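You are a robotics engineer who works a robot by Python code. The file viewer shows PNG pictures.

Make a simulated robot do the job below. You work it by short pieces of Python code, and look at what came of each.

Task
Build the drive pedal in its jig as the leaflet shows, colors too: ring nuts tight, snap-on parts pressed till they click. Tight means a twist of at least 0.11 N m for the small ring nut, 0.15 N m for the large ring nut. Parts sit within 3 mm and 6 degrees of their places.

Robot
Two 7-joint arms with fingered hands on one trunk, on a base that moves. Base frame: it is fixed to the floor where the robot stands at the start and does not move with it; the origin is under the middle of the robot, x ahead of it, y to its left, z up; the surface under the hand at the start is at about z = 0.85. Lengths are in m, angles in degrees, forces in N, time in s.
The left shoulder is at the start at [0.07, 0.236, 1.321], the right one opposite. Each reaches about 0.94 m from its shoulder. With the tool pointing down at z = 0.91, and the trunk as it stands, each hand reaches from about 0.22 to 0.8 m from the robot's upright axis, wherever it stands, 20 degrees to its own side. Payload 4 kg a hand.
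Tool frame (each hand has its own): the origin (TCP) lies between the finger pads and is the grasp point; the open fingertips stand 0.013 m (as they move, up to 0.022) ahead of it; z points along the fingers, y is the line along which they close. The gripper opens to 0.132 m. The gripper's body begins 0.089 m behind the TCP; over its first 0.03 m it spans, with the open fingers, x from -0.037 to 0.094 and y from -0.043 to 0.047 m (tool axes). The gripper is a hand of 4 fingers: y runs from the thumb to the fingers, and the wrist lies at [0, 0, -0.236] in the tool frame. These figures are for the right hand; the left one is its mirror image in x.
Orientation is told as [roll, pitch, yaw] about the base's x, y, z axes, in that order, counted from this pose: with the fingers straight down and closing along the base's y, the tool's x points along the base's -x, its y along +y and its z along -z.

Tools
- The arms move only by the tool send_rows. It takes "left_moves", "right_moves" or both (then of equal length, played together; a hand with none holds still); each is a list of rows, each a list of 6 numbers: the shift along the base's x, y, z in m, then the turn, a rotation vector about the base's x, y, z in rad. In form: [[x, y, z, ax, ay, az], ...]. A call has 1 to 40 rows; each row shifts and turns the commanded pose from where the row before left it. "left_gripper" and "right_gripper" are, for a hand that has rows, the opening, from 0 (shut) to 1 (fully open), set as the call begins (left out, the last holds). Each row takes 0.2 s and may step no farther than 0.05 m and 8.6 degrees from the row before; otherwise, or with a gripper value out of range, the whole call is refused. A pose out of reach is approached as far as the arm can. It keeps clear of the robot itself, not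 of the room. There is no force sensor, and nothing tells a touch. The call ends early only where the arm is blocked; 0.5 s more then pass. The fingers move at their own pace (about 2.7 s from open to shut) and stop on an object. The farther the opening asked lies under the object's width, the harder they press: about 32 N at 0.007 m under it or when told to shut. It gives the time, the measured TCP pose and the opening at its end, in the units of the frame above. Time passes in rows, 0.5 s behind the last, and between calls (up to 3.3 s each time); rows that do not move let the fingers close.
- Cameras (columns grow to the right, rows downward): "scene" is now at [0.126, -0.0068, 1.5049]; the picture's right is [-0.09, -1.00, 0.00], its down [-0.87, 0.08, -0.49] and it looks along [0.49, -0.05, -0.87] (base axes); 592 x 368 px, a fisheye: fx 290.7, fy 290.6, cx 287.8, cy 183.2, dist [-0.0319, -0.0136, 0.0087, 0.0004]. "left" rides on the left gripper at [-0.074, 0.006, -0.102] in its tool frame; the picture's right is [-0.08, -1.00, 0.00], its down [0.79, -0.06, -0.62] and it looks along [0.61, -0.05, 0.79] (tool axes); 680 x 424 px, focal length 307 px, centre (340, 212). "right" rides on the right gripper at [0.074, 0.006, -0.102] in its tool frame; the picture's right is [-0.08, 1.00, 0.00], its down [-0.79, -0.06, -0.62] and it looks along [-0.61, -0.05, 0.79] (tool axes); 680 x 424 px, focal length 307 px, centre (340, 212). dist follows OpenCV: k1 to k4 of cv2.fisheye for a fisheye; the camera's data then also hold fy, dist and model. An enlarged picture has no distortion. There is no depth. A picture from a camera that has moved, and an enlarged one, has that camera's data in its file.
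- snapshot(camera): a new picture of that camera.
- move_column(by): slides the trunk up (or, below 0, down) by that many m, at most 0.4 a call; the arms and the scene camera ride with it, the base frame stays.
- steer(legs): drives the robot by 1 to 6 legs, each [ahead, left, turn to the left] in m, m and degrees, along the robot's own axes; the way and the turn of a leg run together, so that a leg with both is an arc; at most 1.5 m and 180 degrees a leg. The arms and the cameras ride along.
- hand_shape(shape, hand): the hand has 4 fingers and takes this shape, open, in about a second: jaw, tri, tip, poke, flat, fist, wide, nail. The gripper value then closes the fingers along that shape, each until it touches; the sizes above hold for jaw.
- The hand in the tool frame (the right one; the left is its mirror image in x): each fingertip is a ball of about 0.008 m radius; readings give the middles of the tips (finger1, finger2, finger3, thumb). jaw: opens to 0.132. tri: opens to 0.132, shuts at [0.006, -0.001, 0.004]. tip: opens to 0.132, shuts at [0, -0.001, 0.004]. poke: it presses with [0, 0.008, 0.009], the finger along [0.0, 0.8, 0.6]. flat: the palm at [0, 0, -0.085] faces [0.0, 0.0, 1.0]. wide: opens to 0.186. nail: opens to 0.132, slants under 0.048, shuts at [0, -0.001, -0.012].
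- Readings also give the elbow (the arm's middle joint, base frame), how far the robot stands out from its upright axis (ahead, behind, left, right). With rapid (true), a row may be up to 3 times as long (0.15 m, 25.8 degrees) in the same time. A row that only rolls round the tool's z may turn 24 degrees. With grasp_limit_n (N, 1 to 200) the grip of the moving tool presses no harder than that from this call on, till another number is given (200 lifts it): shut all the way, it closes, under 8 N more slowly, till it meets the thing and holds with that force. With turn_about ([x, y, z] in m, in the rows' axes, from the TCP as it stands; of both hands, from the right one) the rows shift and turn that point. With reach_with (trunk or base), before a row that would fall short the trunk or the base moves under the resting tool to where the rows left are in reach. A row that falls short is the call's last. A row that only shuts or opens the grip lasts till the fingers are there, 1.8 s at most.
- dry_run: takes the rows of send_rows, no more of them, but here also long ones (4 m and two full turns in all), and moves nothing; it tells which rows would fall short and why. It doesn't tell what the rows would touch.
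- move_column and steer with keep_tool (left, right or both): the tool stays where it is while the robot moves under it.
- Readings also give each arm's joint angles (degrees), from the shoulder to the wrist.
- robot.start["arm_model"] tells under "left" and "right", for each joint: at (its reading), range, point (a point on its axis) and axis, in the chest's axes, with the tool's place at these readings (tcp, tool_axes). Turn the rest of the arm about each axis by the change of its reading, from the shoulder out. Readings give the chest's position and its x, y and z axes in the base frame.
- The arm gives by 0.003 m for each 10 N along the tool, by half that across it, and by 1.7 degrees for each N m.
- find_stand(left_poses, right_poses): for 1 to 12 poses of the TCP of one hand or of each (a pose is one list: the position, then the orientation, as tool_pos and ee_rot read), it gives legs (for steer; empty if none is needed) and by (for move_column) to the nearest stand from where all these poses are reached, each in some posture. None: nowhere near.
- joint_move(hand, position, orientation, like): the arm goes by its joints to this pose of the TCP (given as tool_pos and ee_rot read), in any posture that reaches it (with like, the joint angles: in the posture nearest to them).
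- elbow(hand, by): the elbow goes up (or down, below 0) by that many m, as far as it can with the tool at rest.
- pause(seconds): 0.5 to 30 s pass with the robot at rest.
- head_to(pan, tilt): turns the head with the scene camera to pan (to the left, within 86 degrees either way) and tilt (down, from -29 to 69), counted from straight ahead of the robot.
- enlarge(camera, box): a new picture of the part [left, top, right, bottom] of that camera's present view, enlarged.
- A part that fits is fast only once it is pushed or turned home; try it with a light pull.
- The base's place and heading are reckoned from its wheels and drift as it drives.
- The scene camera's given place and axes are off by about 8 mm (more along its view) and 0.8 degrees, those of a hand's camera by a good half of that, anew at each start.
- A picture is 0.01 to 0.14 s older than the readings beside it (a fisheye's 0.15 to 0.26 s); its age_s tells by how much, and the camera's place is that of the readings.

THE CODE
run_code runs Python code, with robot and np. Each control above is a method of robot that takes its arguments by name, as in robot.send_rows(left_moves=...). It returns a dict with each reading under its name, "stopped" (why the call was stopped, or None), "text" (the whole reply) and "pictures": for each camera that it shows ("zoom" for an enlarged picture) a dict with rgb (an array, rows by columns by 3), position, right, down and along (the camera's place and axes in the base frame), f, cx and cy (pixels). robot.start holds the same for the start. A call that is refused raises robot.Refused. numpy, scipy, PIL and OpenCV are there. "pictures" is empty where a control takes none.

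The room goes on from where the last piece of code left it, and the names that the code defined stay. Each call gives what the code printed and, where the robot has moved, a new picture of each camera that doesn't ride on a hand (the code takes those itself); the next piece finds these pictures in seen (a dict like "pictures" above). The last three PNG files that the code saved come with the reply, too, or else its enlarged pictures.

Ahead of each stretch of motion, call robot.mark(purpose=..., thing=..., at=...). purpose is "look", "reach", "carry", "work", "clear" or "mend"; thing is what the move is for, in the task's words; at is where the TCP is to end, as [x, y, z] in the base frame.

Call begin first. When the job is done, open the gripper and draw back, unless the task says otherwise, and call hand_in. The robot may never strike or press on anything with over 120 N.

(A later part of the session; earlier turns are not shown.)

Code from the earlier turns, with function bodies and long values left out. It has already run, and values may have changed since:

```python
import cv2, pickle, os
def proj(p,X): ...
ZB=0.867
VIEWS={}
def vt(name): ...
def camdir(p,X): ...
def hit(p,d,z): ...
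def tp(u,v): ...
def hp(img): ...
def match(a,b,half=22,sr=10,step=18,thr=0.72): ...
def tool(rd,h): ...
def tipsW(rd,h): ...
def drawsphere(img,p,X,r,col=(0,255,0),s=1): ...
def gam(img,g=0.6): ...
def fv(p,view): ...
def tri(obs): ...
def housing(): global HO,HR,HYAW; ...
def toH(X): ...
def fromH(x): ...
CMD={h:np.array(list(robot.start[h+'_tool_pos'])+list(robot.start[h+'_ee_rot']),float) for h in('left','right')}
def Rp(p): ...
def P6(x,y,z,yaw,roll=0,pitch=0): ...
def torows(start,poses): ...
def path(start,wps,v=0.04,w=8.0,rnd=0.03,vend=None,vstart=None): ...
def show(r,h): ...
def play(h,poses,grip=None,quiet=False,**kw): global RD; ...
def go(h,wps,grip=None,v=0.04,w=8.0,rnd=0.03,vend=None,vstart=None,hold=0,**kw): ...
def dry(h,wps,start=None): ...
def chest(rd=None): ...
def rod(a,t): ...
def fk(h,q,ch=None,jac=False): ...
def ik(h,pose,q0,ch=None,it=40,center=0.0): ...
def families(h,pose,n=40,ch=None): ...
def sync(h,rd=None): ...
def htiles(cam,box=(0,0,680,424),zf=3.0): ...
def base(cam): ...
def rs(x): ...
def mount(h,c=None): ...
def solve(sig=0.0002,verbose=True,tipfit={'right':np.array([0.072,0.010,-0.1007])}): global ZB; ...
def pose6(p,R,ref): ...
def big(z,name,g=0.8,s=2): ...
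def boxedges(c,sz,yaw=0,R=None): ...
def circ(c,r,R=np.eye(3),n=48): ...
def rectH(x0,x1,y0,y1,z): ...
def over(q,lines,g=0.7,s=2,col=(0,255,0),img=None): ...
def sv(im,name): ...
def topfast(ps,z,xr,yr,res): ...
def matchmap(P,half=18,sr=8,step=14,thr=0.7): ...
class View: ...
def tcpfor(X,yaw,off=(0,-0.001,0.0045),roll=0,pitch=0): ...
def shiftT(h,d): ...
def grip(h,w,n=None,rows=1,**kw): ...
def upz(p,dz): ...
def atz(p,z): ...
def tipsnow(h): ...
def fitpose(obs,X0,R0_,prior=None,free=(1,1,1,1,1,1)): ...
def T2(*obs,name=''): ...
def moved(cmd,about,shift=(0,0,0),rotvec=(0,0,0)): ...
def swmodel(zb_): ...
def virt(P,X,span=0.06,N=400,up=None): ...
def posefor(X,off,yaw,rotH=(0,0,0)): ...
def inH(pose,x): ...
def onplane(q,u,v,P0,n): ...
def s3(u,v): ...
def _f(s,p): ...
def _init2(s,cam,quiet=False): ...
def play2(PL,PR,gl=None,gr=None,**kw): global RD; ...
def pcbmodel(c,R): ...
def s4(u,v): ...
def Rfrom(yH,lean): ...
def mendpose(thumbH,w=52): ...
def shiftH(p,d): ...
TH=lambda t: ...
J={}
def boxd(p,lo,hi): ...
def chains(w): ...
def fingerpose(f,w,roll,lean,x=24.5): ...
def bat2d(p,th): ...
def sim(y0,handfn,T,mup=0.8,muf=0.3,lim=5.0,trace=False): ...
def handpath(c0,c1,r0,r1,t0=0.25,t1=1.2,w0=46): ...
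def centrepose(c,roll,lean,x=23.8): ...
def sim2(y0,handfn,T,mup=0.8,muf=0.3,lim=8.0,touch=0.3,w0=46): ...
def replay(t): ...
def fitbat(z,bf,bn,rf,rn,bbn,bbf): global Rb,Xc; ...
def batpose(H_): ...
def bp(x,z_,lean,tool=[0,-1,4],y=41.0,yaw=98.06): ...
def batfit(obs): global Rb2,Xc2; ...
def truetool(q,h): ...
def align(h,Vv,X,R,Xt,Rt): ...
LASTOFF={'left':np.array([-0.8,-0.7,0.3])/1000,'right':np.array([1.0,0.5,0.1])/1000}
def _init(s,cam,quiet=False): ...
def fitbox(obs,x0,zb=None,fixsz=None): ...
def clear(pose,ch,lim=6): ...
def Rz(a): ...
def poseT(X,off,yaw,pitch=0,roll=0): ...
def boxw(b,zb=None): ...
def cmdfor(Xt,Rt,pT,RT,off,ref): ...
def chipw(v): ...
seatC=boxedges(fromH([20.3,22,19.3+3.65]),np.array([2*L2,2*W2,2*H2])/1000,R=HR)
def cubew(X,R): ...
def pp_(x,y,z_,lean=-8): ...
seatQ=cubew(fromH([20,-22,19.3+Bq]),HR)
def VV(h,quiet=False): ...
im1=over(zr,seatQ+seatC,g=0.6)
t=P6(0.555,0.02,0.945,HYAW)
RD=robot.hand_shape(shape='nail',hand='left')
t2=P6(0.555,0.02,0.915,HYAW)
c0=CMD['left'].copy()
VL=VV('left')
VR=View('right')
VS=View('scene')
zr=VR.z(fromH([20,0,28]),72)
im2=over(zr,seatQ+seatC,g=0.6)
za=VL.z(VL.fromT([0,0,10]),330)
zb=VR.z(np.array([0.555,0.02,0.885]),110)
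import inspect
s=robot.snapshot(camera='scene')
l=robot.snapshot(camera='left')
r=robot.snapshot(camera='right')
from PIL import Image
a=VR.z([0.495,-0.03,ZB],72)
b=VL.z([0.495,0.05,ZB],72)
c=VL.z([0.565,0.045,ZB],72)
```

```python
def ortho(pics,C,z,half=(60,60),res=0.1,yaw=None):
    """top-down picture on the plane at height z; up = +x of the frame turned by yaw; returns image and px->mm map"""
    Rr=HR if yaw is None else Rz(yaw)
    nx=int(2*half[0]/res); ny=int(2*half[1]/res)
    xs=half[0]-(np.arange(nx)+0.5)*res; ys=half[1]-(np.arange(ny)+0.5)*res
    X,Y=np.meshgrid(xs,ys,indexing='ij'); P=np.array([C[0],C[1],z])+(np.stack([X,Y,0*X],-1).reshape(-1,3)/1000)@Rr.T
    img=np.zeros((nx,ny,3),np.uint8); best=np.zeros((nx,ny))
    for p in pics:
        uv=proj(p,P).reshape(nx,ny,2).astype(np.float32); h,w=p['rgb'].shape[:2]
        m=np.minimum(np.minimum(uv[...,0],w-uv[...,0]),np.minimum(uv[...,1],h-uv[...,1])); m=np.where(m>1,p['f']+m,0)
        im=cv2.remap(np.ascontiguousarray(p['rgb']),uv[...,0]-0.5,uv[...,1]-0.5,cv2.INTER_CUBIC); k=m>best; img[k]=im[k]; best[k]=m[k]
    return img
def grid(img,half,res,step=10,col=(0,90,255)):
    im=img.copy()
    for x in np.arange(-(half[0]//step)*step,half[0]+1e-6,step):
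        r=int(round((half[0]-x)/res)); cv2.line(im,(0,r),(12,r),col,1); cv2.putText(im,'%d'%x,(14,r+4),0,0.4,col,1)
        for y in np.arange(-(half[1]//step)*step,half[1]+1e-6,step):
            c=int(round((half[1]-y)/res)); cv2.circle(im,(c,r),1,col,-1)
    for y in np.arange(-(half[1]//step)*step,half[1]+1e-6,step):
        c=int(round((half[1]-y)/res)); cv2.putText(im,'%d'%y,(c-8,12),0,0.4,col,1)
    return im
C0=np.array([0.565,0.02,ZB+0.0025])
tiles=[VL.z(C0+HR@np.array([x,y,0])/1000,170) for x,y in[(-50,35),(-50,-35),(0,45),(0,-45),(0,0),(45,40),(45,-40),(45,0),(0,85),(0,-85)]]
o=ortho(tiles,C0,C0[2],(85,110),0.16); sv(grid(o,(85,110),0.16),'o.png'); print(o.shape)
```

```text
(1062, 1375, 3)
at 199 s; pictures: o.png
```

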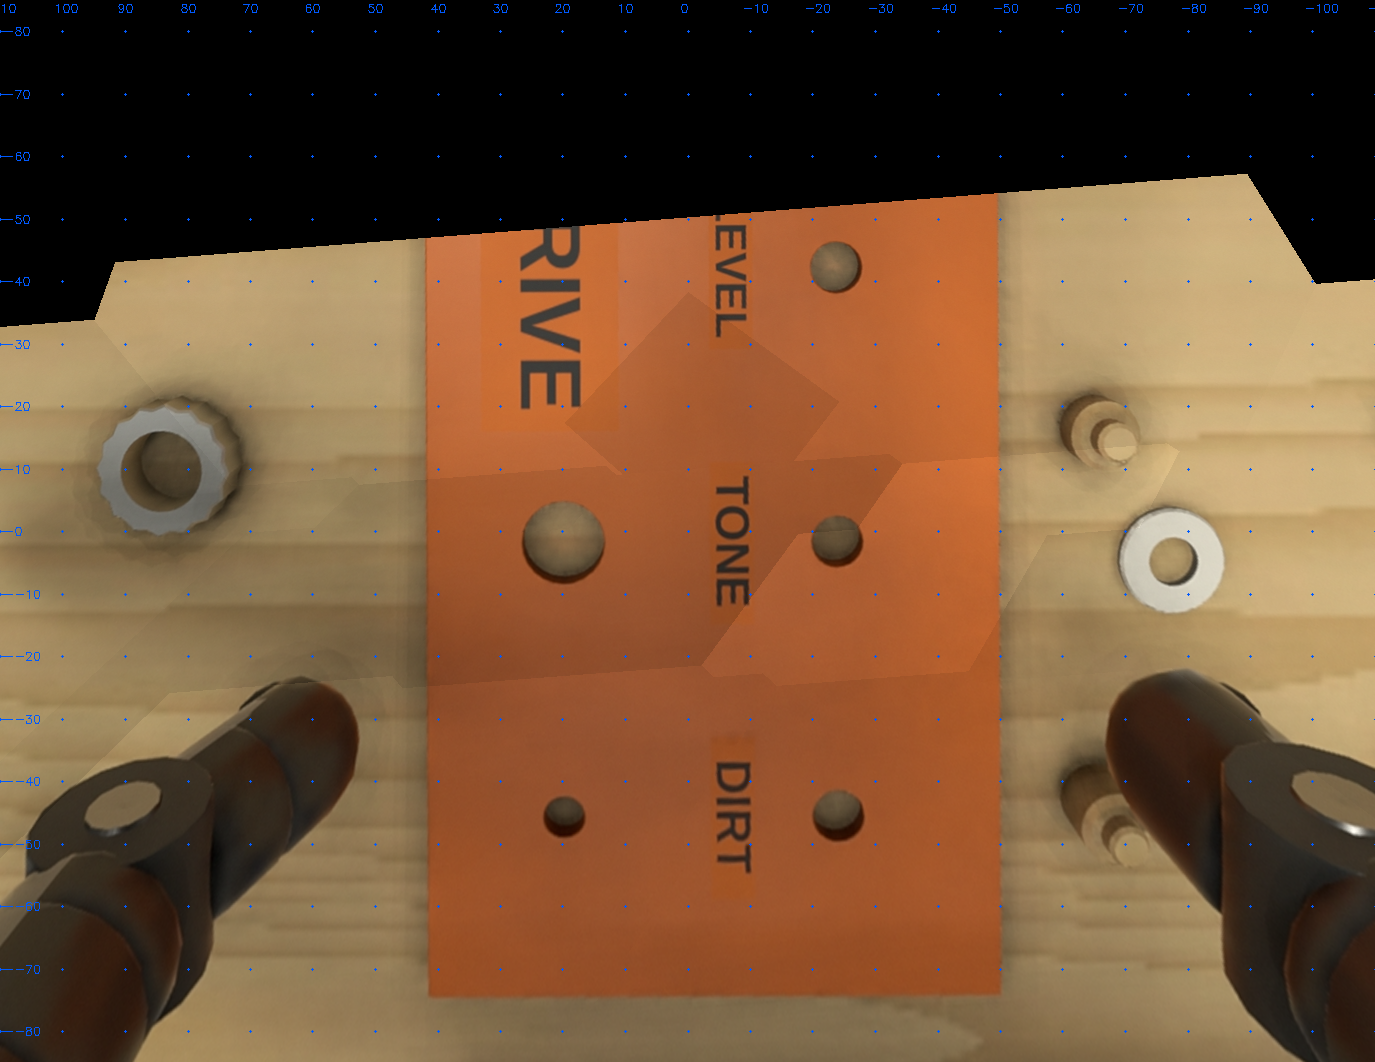

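```python
PC=C0+HR@np.array([-1.7,-4.05,0])/1000; PYAW=HYAW+0.25
PM=dict(big=(-24,0),p0=(19.8,0),pL=(19.8,43.8),pR=(19.8,-43.8),led=(-23.9,-43.8))
tg=posefor(np.array([PC[0],PC[1],ZB+0.008])-LASTOFF['left'],[0,-3,15],PYAW)
print(tg)
robot.mark(purpose='reach',thing='orange plate',at=[float(tg[0]),float(tg[1]),ZB+0.012])
go('left',[tg],grip=0.080,v=0.012,vend=0.005,hold=2)
print(RD['left_fingertips'],RD['left_grip_width'])
VL=VV('left'); VR=VV('right')
f=np.array(RD['left_fingertips'][1])*1000; t=np.array(RD['left_fingertips'][3])*1000
a=VL.z(VL.fromT(f+[0,8,0]),100); b=VL.z(VL.fromT(t+[0,-8,0]),100); c=VR.z(VL.fromT(t),72)
big(a,'a.png',0.55); big(b,'b.png',0.55); big(c,'c.png',0.6)
```

```text
[0.5664 0.0196 0.8936 0.     0.     8.3089]
left t=200.5 [0.564  0.0199 0.8923] [ 0.  -0.1  8.1] off mm [-2.4  0.3 -1.3] deg [ 0.  -0.1 -0.2] w 0.0777 stop None
[[-0.0231, 0.101, -0.0123], [0.0001, 0.045, 0.0054], [0.0224, 0.1023, -0.0134], [0.0002, -0.0496, 0.0045]] 0.0777
view left n=207 med 0.10 | true-cmd mm [-2.92 -1.47 -0.46] deg [-0.05  0.02 -0.19]
view right n=888 med 0.10 | true-cmd mm [ 0.64  0.79 -0.08] deg [ 0.1  -0.29  0.08]
at 201 s; pictures: scene, a.png, b.png, c.png
```

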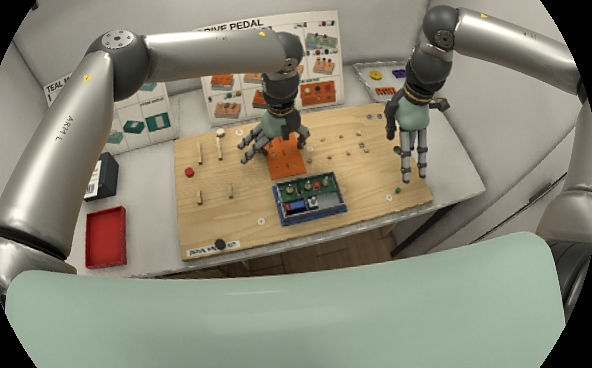

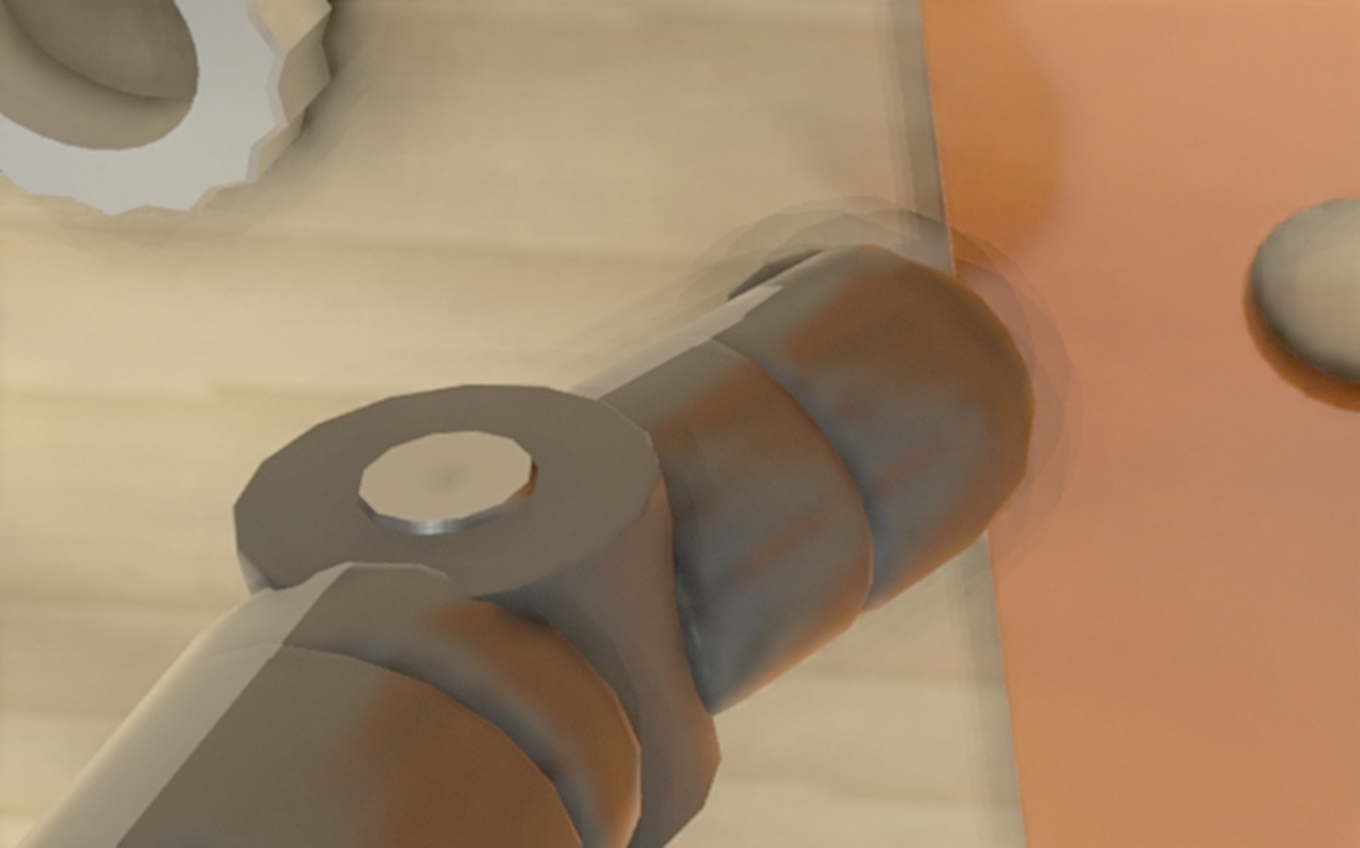

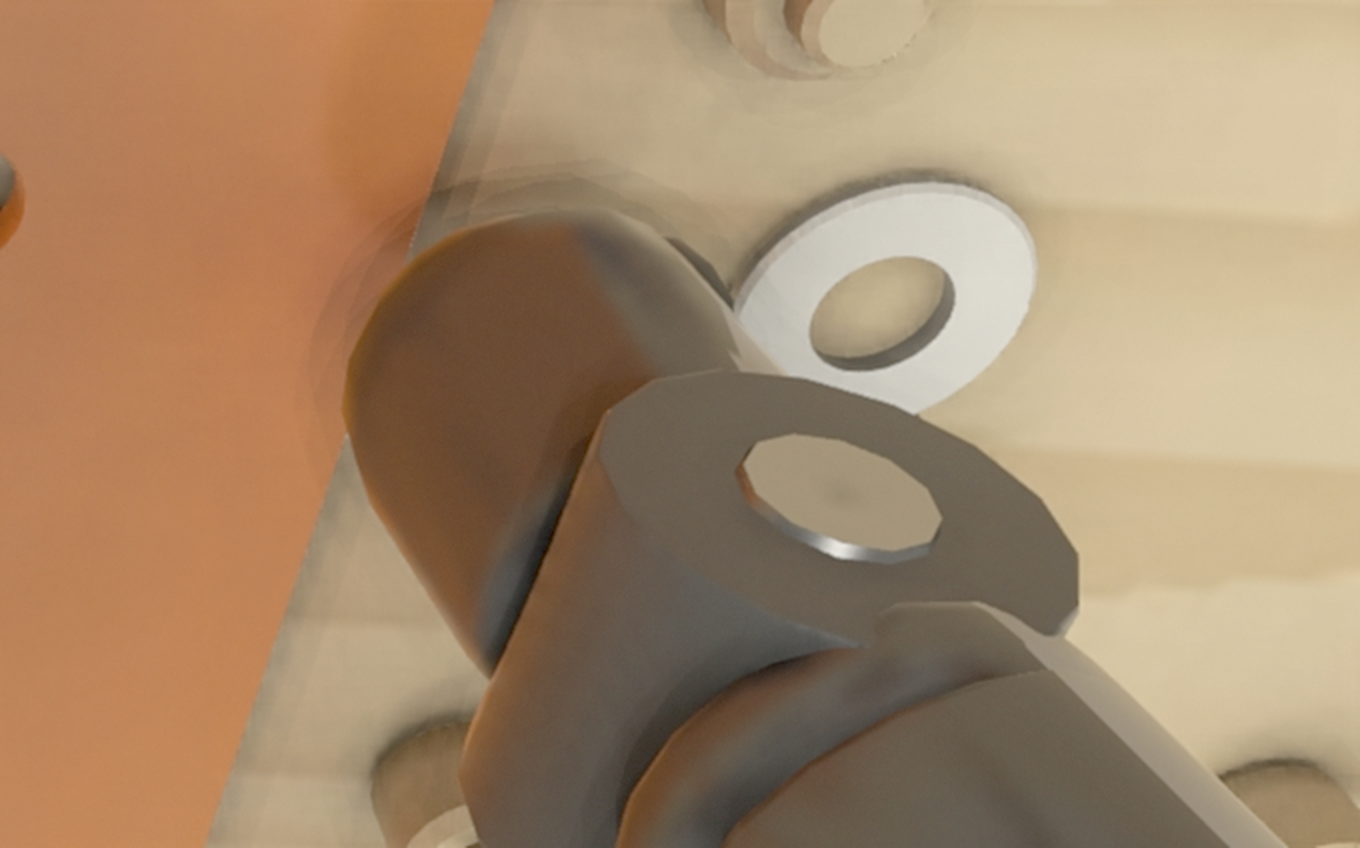

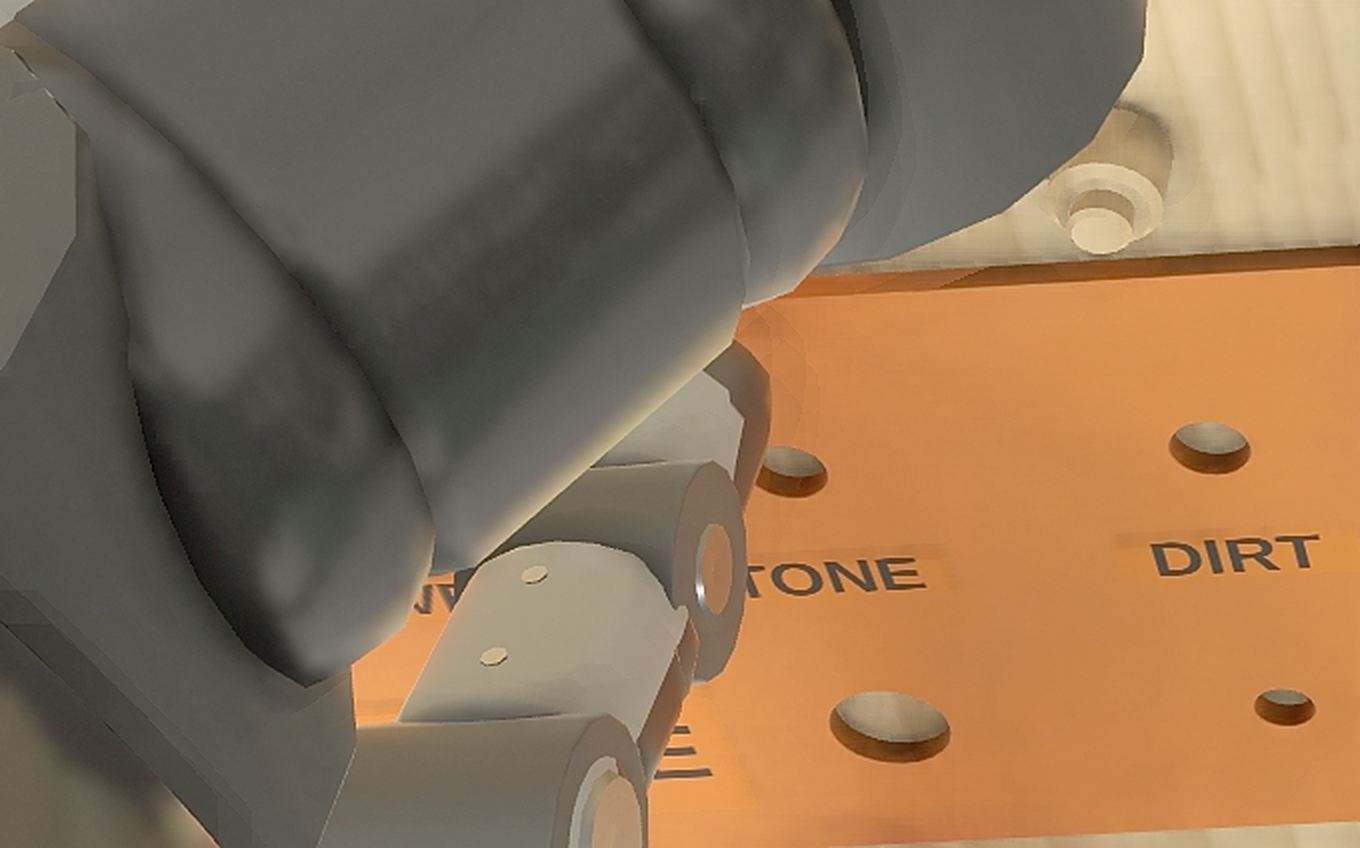

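```python
def onT(V,q,u,v,x):
    return V.toT(onplane(q,u,v,V.fromT([x,0,0]),V.R[:,0]))
print(f,t)
for x in(-7,-8,-9): print('finger pin',x,onT(VL,a,445,480,x))
for x in(-9,-10,-11): print('thumb pin',x,onT(VL,b,840,495,x))
for x in(-3,-4.5,-5.5): print('finger nail',x,onT(VL,a,730,297,x),onT(VL,a,822,250,x),'thumb nail',onT(VL,b,733,300,x),onT(VL,b,667,238,x))
im=over(a,[],0.55); drawsphere(im,a,VL.fromT(f),0.008,s=2); im2=over(b,[],0.55); drawsphere(im2,b,VL.fromT(t),0.0093,s=2)
sv(np.hstack([im[100:750,400:1100],im2[100:750,250:950]]),'a.png')
print(J)
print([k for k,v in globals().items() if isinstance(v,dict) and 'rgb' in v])
print(list(VIEWS.keys()))
```

```text
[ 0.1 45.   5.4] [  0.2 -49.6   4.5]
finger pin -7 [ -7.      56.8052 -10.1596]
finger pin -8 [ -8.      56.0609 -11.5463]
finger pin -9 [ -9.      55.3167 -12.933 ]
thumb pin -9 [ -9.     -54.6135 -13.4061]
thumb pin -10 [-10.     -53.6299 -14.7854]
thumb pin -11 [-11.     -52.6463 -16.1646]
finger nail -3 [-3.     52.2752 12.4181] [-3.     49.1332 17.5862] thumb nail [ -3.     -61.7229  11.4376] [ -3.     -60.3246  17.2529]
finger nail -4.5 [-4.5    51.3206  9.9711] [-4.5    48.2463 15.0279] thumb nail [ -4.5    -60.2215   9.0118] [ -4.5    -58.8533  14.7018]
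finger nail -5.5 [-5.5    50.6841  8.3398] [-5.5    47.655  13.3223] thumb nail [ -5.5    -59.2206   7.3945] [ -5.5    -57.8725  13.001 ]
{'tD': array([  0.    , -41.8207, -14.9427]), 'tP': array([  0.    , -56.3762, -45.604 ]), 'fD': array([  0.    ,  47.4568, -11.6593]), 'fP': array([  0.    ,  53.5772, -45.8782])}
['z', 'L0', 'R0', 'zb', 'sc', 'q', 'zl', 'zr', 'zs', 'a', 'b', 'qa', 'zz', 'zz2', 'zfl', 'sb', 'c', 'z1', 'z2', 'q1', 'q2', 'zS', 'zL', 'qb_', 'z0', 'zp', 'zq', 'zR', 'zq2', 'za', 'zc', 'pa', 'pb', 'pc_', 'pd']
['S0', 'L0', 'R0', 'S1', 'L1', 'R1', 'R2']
at 201 s; pictures: a.png
```

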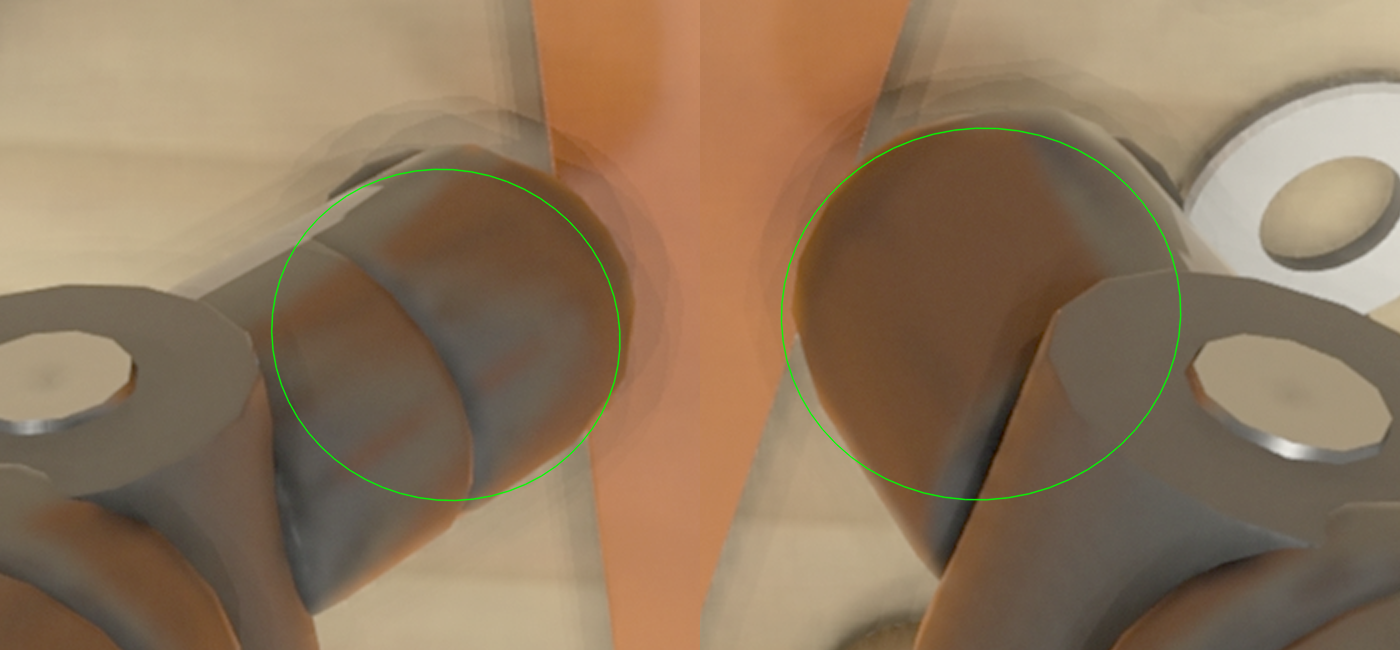

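```python
print(RD['right_fingertips'])
a=VR.z(VR.fromT(np.array(RD['right_fingertips'][0])*1000),72); big(a,'a.png',0.5)
VS=View('scene')
b=VS.z(VR.fromT(np.array(RD['right_fingertips'][0])*1000+[-20,0,0]),90); big(b,'b.png',0.6)
c=VR.z(VL.fromT([0,50,0]),72); big(c,'c.png',0.5)
```

```text
[[0.0231, 0.0982, -0.009], [-0.0008, 0.0171, 0.0048], [-0.0228, 0.1021, -0.0124], [-0.0003, -0.0185, 0.0035]]
Traceback (most recent call last):
  File "code175", line 3, in <module>
    VS=View('scene')
  File "code44", line 8, in _init2
    s.abs=None; _init(s,cam,quiet); q=s.f(s.t[0]); s.abs={k:q[k] for k in('position','right','down','along')}; s.P=[s.f(p) for p in s.t]
                ~~~~~^^^^^^^^^^^^^
  File "code111", line 5, in _init
    s.t=htiles(cam,zf=1.9) if cam!='scene' else tiles('scene',[165,100,435,255],step=110,size=150)
                                                ~~~~~^^^^^^^^^^^^^^^^^^^^^^^^^^^^^^^^^^^^^^^^^^^^^
TypeError: 'list' object is not callable
at 201 s; pictures: a.png
```

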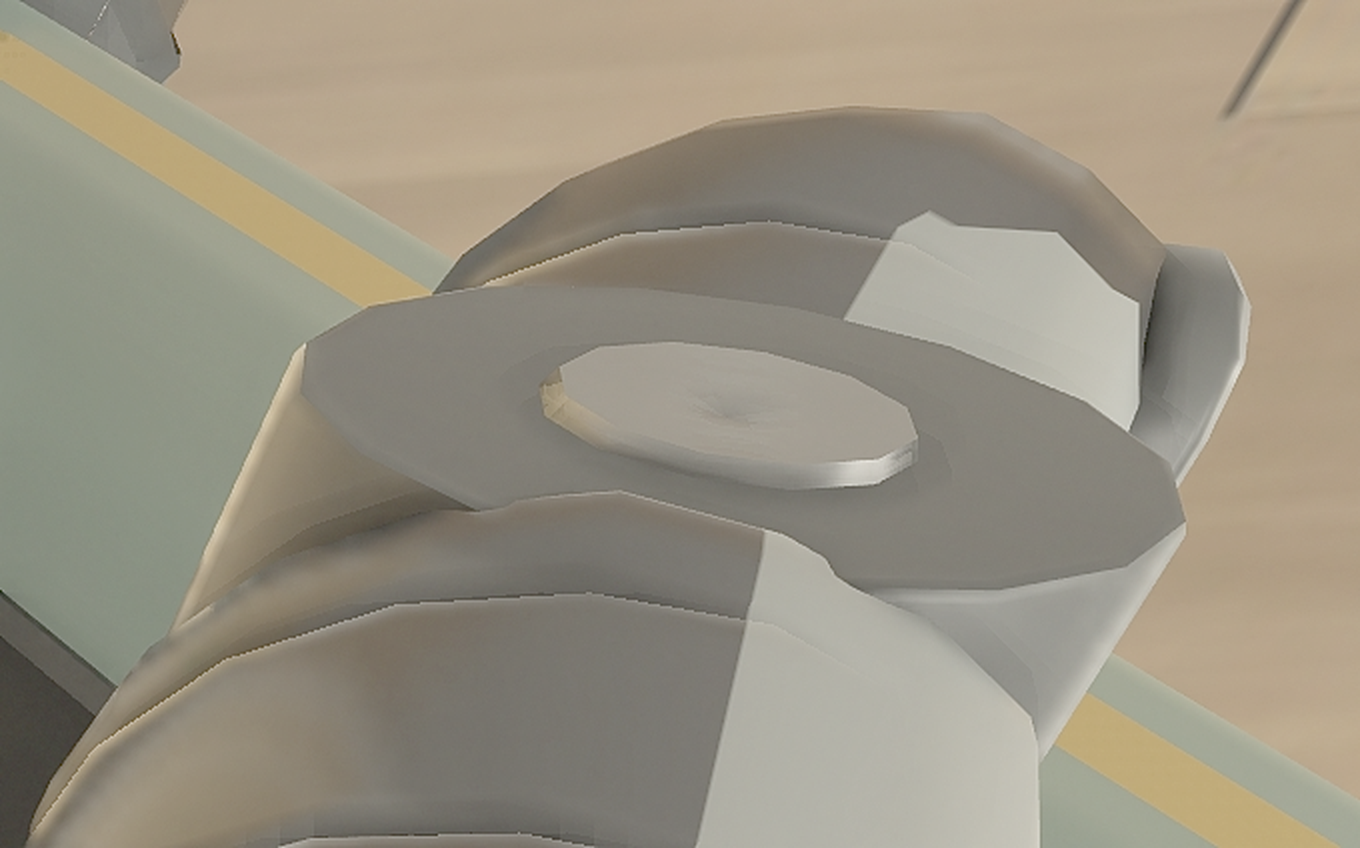

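```python
import linecache,re,ast
SRC={k:''.join(v[2]) for k,v in linecache.cache.items() if re.fullmatch(r'code\d+',k) and len(v)>2}
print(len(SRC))
defs={}
for k in sorted(SRC,key=lambda s:int(s[4:])):
    try: tr_=ast.parse(SRC[k])
    except Exception: continue
    for nd in tr_.body:
        if isinstance(nd,(ast.FunctionDef,ast.ClassDef)): defs[nd.name]=(k,ast.get_source_segment(SRC[k],nd))
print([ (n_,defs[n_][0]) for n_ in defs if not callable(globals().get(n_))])
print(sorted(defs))
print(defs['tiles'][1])
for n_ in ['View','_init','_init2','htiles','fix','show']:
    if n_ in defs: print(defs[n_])
```

```text
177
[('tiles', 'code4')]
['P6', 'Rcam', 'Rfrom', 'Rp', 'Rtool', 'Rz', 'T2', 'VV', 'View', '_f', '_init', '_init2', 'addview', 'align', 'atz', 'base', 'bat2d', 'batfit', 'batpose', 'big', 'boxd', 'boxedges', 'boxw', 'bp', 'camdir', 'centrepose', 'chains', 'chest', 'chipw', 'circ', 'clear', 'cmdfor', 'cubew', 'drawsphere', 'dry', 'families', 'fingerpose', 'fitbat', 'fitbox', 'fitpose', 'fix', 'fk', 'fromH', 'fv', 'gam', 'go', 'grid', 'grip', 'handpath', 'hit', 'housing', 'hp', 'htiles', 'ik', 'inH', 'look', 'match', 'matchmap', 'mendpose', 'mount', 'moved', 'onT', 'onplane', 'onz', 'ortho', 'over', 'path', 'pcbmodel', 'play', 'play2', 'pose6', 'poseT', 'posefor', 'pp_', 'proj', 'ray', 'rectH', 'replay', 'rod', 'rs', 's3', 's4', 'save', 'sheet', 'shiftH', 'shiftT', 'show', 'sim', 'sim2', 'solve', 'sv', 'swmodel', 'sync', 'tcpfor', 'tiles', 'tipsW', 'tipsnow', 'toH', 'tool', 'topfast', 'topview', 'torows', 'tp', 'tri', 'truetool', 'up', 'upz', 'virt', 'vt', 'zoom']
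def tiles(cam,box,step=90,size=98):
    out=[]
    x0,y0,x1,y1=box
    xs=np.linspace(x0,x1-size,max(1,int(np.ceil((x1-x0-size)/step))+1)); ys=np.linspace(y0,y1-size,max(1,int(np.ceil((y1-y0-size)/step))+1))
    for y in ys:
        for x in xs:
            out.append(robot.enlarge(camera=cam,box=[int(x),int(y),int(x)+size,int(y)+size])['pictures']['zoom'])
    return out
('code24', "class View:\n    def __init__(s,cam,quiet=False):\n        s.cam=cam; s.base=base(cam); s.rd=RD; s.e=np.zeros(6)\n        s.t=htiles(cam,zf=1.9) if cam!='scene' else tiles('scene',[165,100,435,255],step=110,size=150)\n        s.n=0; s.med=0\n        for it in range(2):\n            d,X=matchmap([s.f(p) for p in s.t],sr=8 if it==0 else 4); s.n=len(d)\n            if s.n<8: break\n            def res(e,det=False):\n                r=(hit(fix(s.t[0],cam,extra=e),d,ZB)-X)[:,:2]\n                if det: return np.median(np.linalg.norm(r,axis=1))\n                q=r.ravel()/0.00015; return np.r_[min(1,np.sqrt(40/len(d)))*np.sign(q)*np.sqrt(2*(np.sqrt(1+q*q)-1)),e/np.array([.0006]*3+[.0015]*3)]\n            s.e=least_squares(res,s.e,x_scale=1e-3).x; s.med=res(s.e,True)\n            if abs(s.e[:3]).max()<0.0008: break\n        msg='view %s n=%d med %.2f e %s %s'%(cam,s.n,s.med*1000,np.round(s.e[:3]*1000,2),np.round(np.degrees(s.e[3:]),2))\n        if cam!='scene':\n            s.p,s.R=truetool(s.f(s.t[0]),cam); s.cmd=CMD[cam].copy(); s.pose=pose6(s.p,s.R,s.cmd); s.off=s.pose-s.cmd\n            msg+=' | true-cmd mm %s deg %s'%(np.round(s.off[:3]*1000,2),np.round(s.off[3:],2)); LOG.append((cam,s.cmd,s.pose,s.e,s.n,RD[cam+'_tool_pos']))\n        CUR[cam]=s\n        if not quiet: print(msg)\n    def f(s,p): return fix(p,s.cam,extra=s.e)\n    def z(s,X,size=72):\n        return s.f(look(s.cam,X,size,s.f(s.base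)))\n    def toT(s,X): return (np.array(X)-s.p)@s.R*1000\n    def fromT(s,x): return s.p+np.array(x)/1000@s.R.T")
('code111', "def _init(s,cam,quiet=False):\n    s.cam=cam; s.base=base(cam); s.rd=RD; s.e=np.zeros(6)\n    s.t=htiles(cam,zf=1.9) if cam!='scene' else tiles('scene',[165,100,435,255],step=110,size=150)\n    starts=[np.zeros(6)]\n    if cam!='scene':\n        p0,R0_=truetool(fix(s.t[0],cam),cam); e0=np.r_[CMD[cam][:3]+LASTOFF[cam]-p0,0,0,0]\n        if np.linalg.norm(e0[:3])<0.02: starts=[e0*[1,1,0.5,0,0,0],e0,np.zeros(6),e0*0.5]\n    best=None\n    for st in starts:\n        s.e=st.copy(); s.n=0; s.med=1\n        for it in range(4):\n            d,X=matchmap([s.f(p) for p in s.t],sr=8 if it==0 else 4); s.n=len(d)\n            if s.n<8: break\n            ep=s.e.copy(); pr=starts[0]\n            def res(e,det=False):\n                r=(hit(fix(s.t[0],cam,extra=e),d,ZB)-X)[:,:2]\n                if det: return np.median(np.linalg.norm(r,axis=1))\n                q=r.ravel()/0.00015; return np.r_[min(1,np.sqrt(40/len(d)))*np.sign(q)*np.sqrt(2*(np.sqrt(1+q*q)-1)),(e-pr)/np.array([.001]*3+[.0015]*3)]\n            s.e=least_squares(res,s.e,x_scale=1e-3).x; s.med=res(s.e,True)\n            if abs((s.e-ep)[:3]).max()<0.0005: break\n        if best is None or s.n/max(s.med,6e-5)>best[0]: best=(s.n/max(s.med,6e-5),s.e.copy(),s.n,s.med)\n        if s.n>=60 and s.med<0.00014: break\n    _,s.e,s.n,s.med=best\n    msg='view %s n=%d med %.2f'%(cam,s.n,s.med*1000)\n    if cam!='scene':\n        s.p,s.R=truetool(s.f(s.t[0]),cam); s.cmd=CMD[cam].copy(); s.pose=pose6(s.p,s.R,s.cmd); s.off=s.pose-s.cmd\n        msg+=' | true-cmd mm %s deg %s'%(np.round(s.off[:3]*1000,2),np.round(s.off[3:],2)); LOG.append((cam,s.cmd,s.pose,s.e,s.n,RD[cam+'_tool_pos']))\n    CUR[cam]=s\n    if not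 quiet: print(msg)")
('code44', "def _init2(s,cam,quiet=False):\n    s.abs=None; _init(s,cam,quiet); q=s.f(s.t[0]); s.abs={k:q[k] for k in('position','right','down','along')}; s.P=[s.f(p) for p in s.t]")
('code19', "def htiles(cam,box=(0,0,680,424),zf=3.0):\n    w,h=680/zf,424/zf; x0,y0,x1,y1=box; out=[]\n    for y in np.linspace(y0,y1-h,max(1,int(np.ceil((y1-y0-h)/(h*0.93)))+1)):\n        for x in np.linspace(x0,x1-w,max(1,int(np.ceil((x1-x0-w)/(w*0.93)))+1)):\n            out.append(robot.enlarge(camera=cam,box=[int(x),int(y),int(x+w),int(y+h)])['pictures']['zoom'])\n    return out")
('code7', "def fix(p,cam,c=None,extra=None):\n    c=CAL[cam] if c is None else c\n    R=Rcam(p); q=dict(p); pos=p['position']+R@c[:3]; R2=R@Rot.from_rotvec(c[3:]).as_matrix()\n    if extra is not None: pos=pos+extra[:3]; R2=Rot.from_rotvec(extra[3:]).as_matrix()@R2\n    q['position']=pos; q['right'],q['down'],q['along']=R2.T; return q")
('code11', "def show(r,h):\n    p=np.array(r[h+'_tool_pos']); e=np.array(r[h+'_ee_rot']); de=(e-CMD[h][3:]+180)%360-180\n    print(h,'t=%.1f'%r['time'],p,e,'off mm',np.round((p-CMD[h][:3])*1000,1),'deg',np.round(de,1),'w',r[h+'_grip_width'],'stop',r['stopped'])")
at 201 s; pictures: none, as the robot has not moved
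```

```python
exec(defs['tiles'][1])
VS=View('scene')
b=VS.z(VR.fromT(np.array(RD['right_fingertips'][0])*1000+[-20,0,0]),90); big(b,'b.png',0.5)
c=VR.z(VL.fromT([0,50,0]),72); big(c,'c.png',0.5)
ims=[]
for n_ in ['pa','pb','pc_','pd','zq2','zq','zp','z0','z1','z2','zR','zL']:
    im=cv2.resize(gam(globals()[n_]['rgb'],0.6),(453,283),interpolation=cv2.INTER_AREA); cv2.putText(im,n_,(5,20),0,0.7,(255,0,0),2); ims.append(im)
sv(np.vstack([np.hstack(ims[i:i+3]) for i in range(0,12,3)]),'a.png')
```

```text
view scene n=1426 med 0.13
at 201 s; pictures: b.png, c.png, a.png
```

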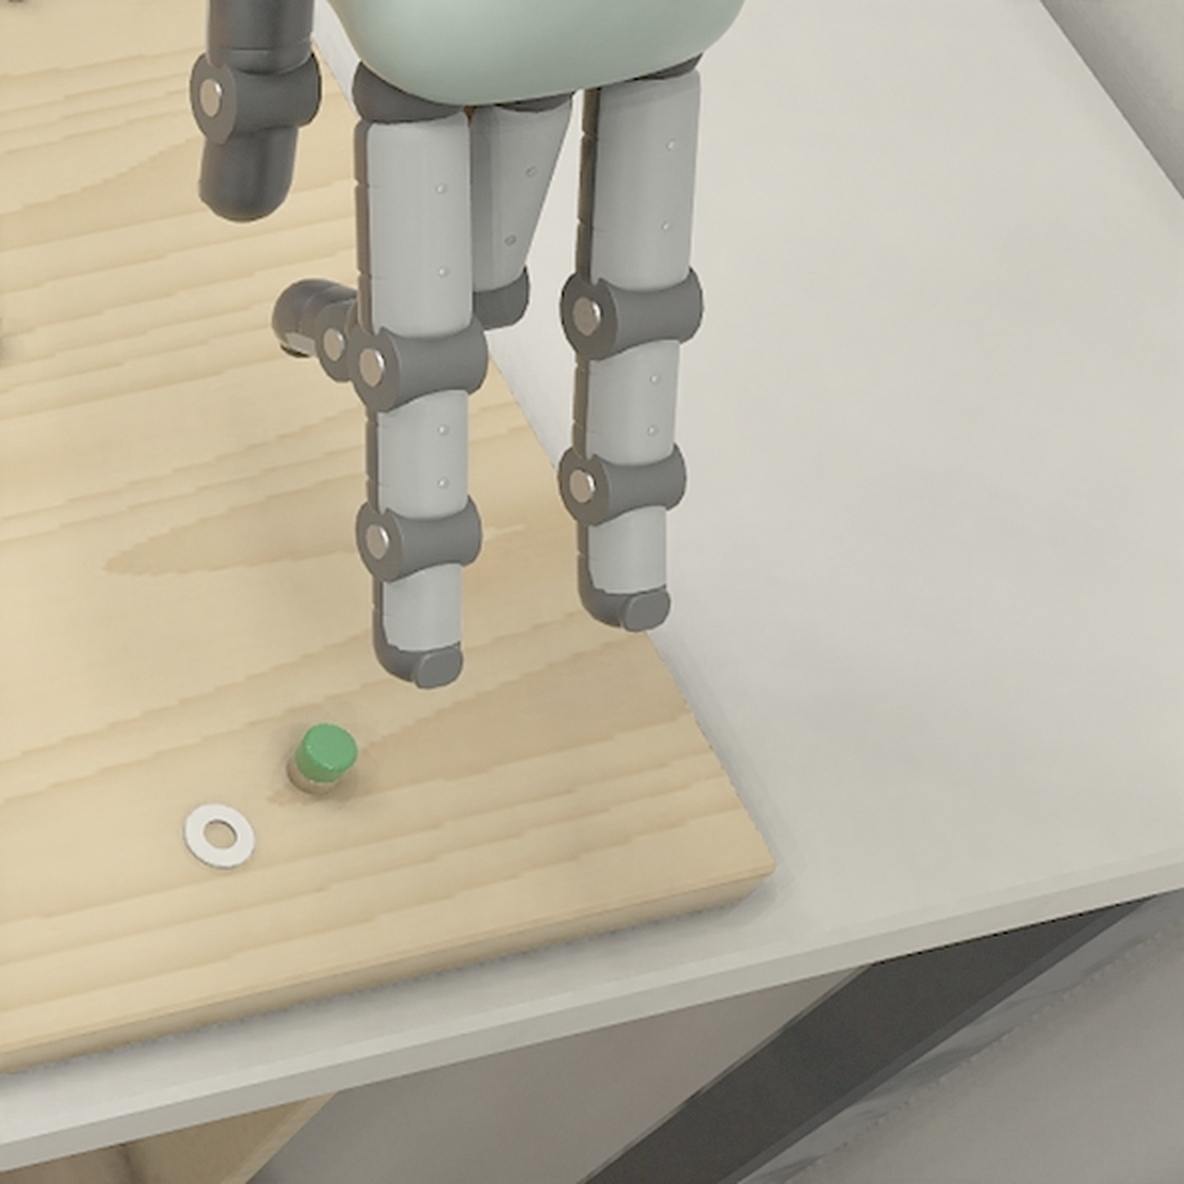

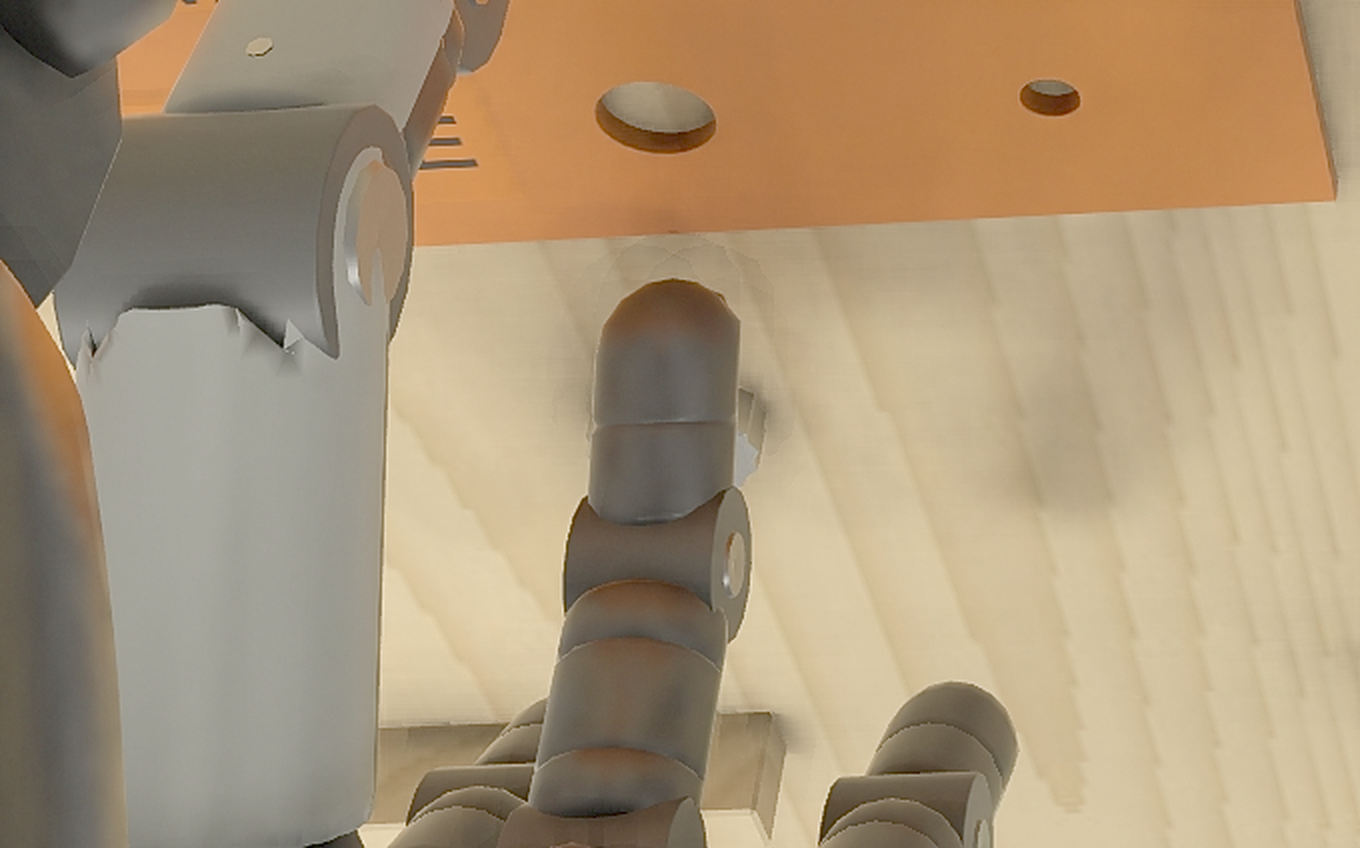

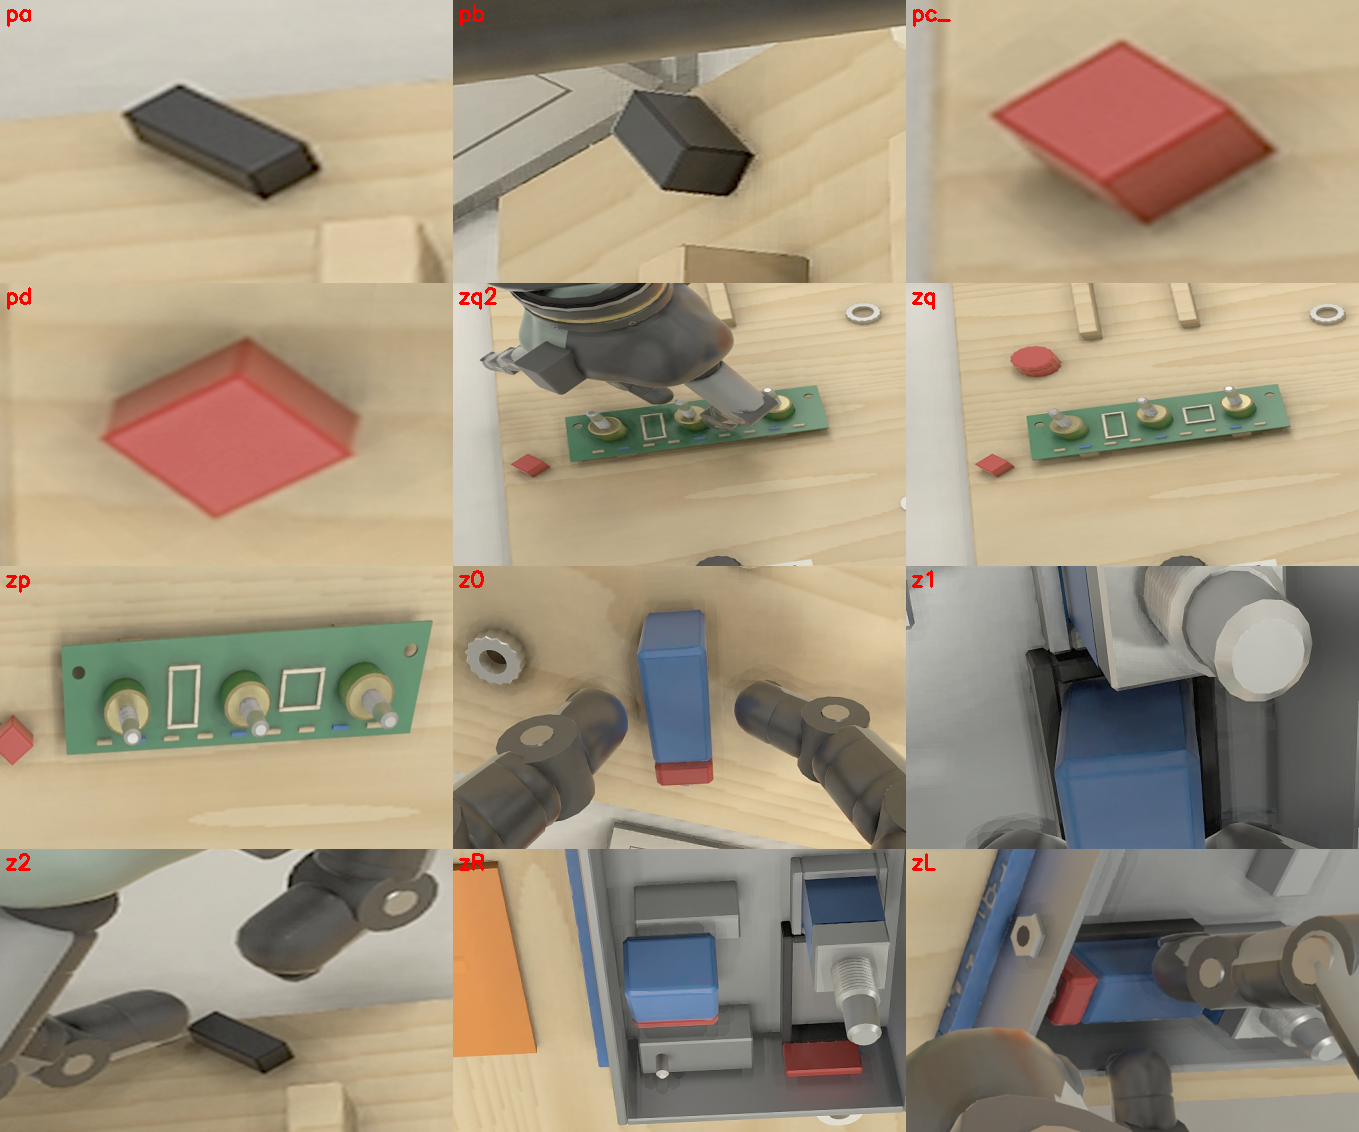

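```python
tg=shiftH(CMD['left'],[0.3,-11.5,0]); tg[5]+=0.2
robot.mark(purpose='reach',thing='orange plate',at=[float(tg[0]),float(tg[1]),ZB+0.006])
go('left',[tg],grip=0.055,v=0.006,vend=0.004,hold=2)
print(RD['left_fingertips'],RD['left_grip_width'])
VL=VV('left')
ft=np.array(RD['left_fingertips'][1])*1000; tt=np.array(RD['left_fingertips'][3])*1000
za=VL.z(VL.fromT(ft+[0,8,0]),110); zb=VL.z(VL.fromT(tt+[0,-8,0]),110)
big(za,'a.png',0.55); big(zb,'b.png',0.55)
```

```text
left t=202.0 [0.5649 0.0087 0.8919] [0.  0.  8.7] off mm [-3.4  0.4 -1.7] deg [0.  0.  0.2] w 0.0549 stop None
[[-0.0233, 0.0976, -0.0088], [-0.0003, 0.0339, -0.0061], [0.0221, 0.0996, -0.0104], [0.0004, -0.0356, -0.0064]] 0.0549
view left n=180 med 0.11 | true-cmd mm [-3.38 -1.4  -1.06] deg [0.02 0.12 0.07]
at 202 s; pictures: scene, a.png, b.png
```

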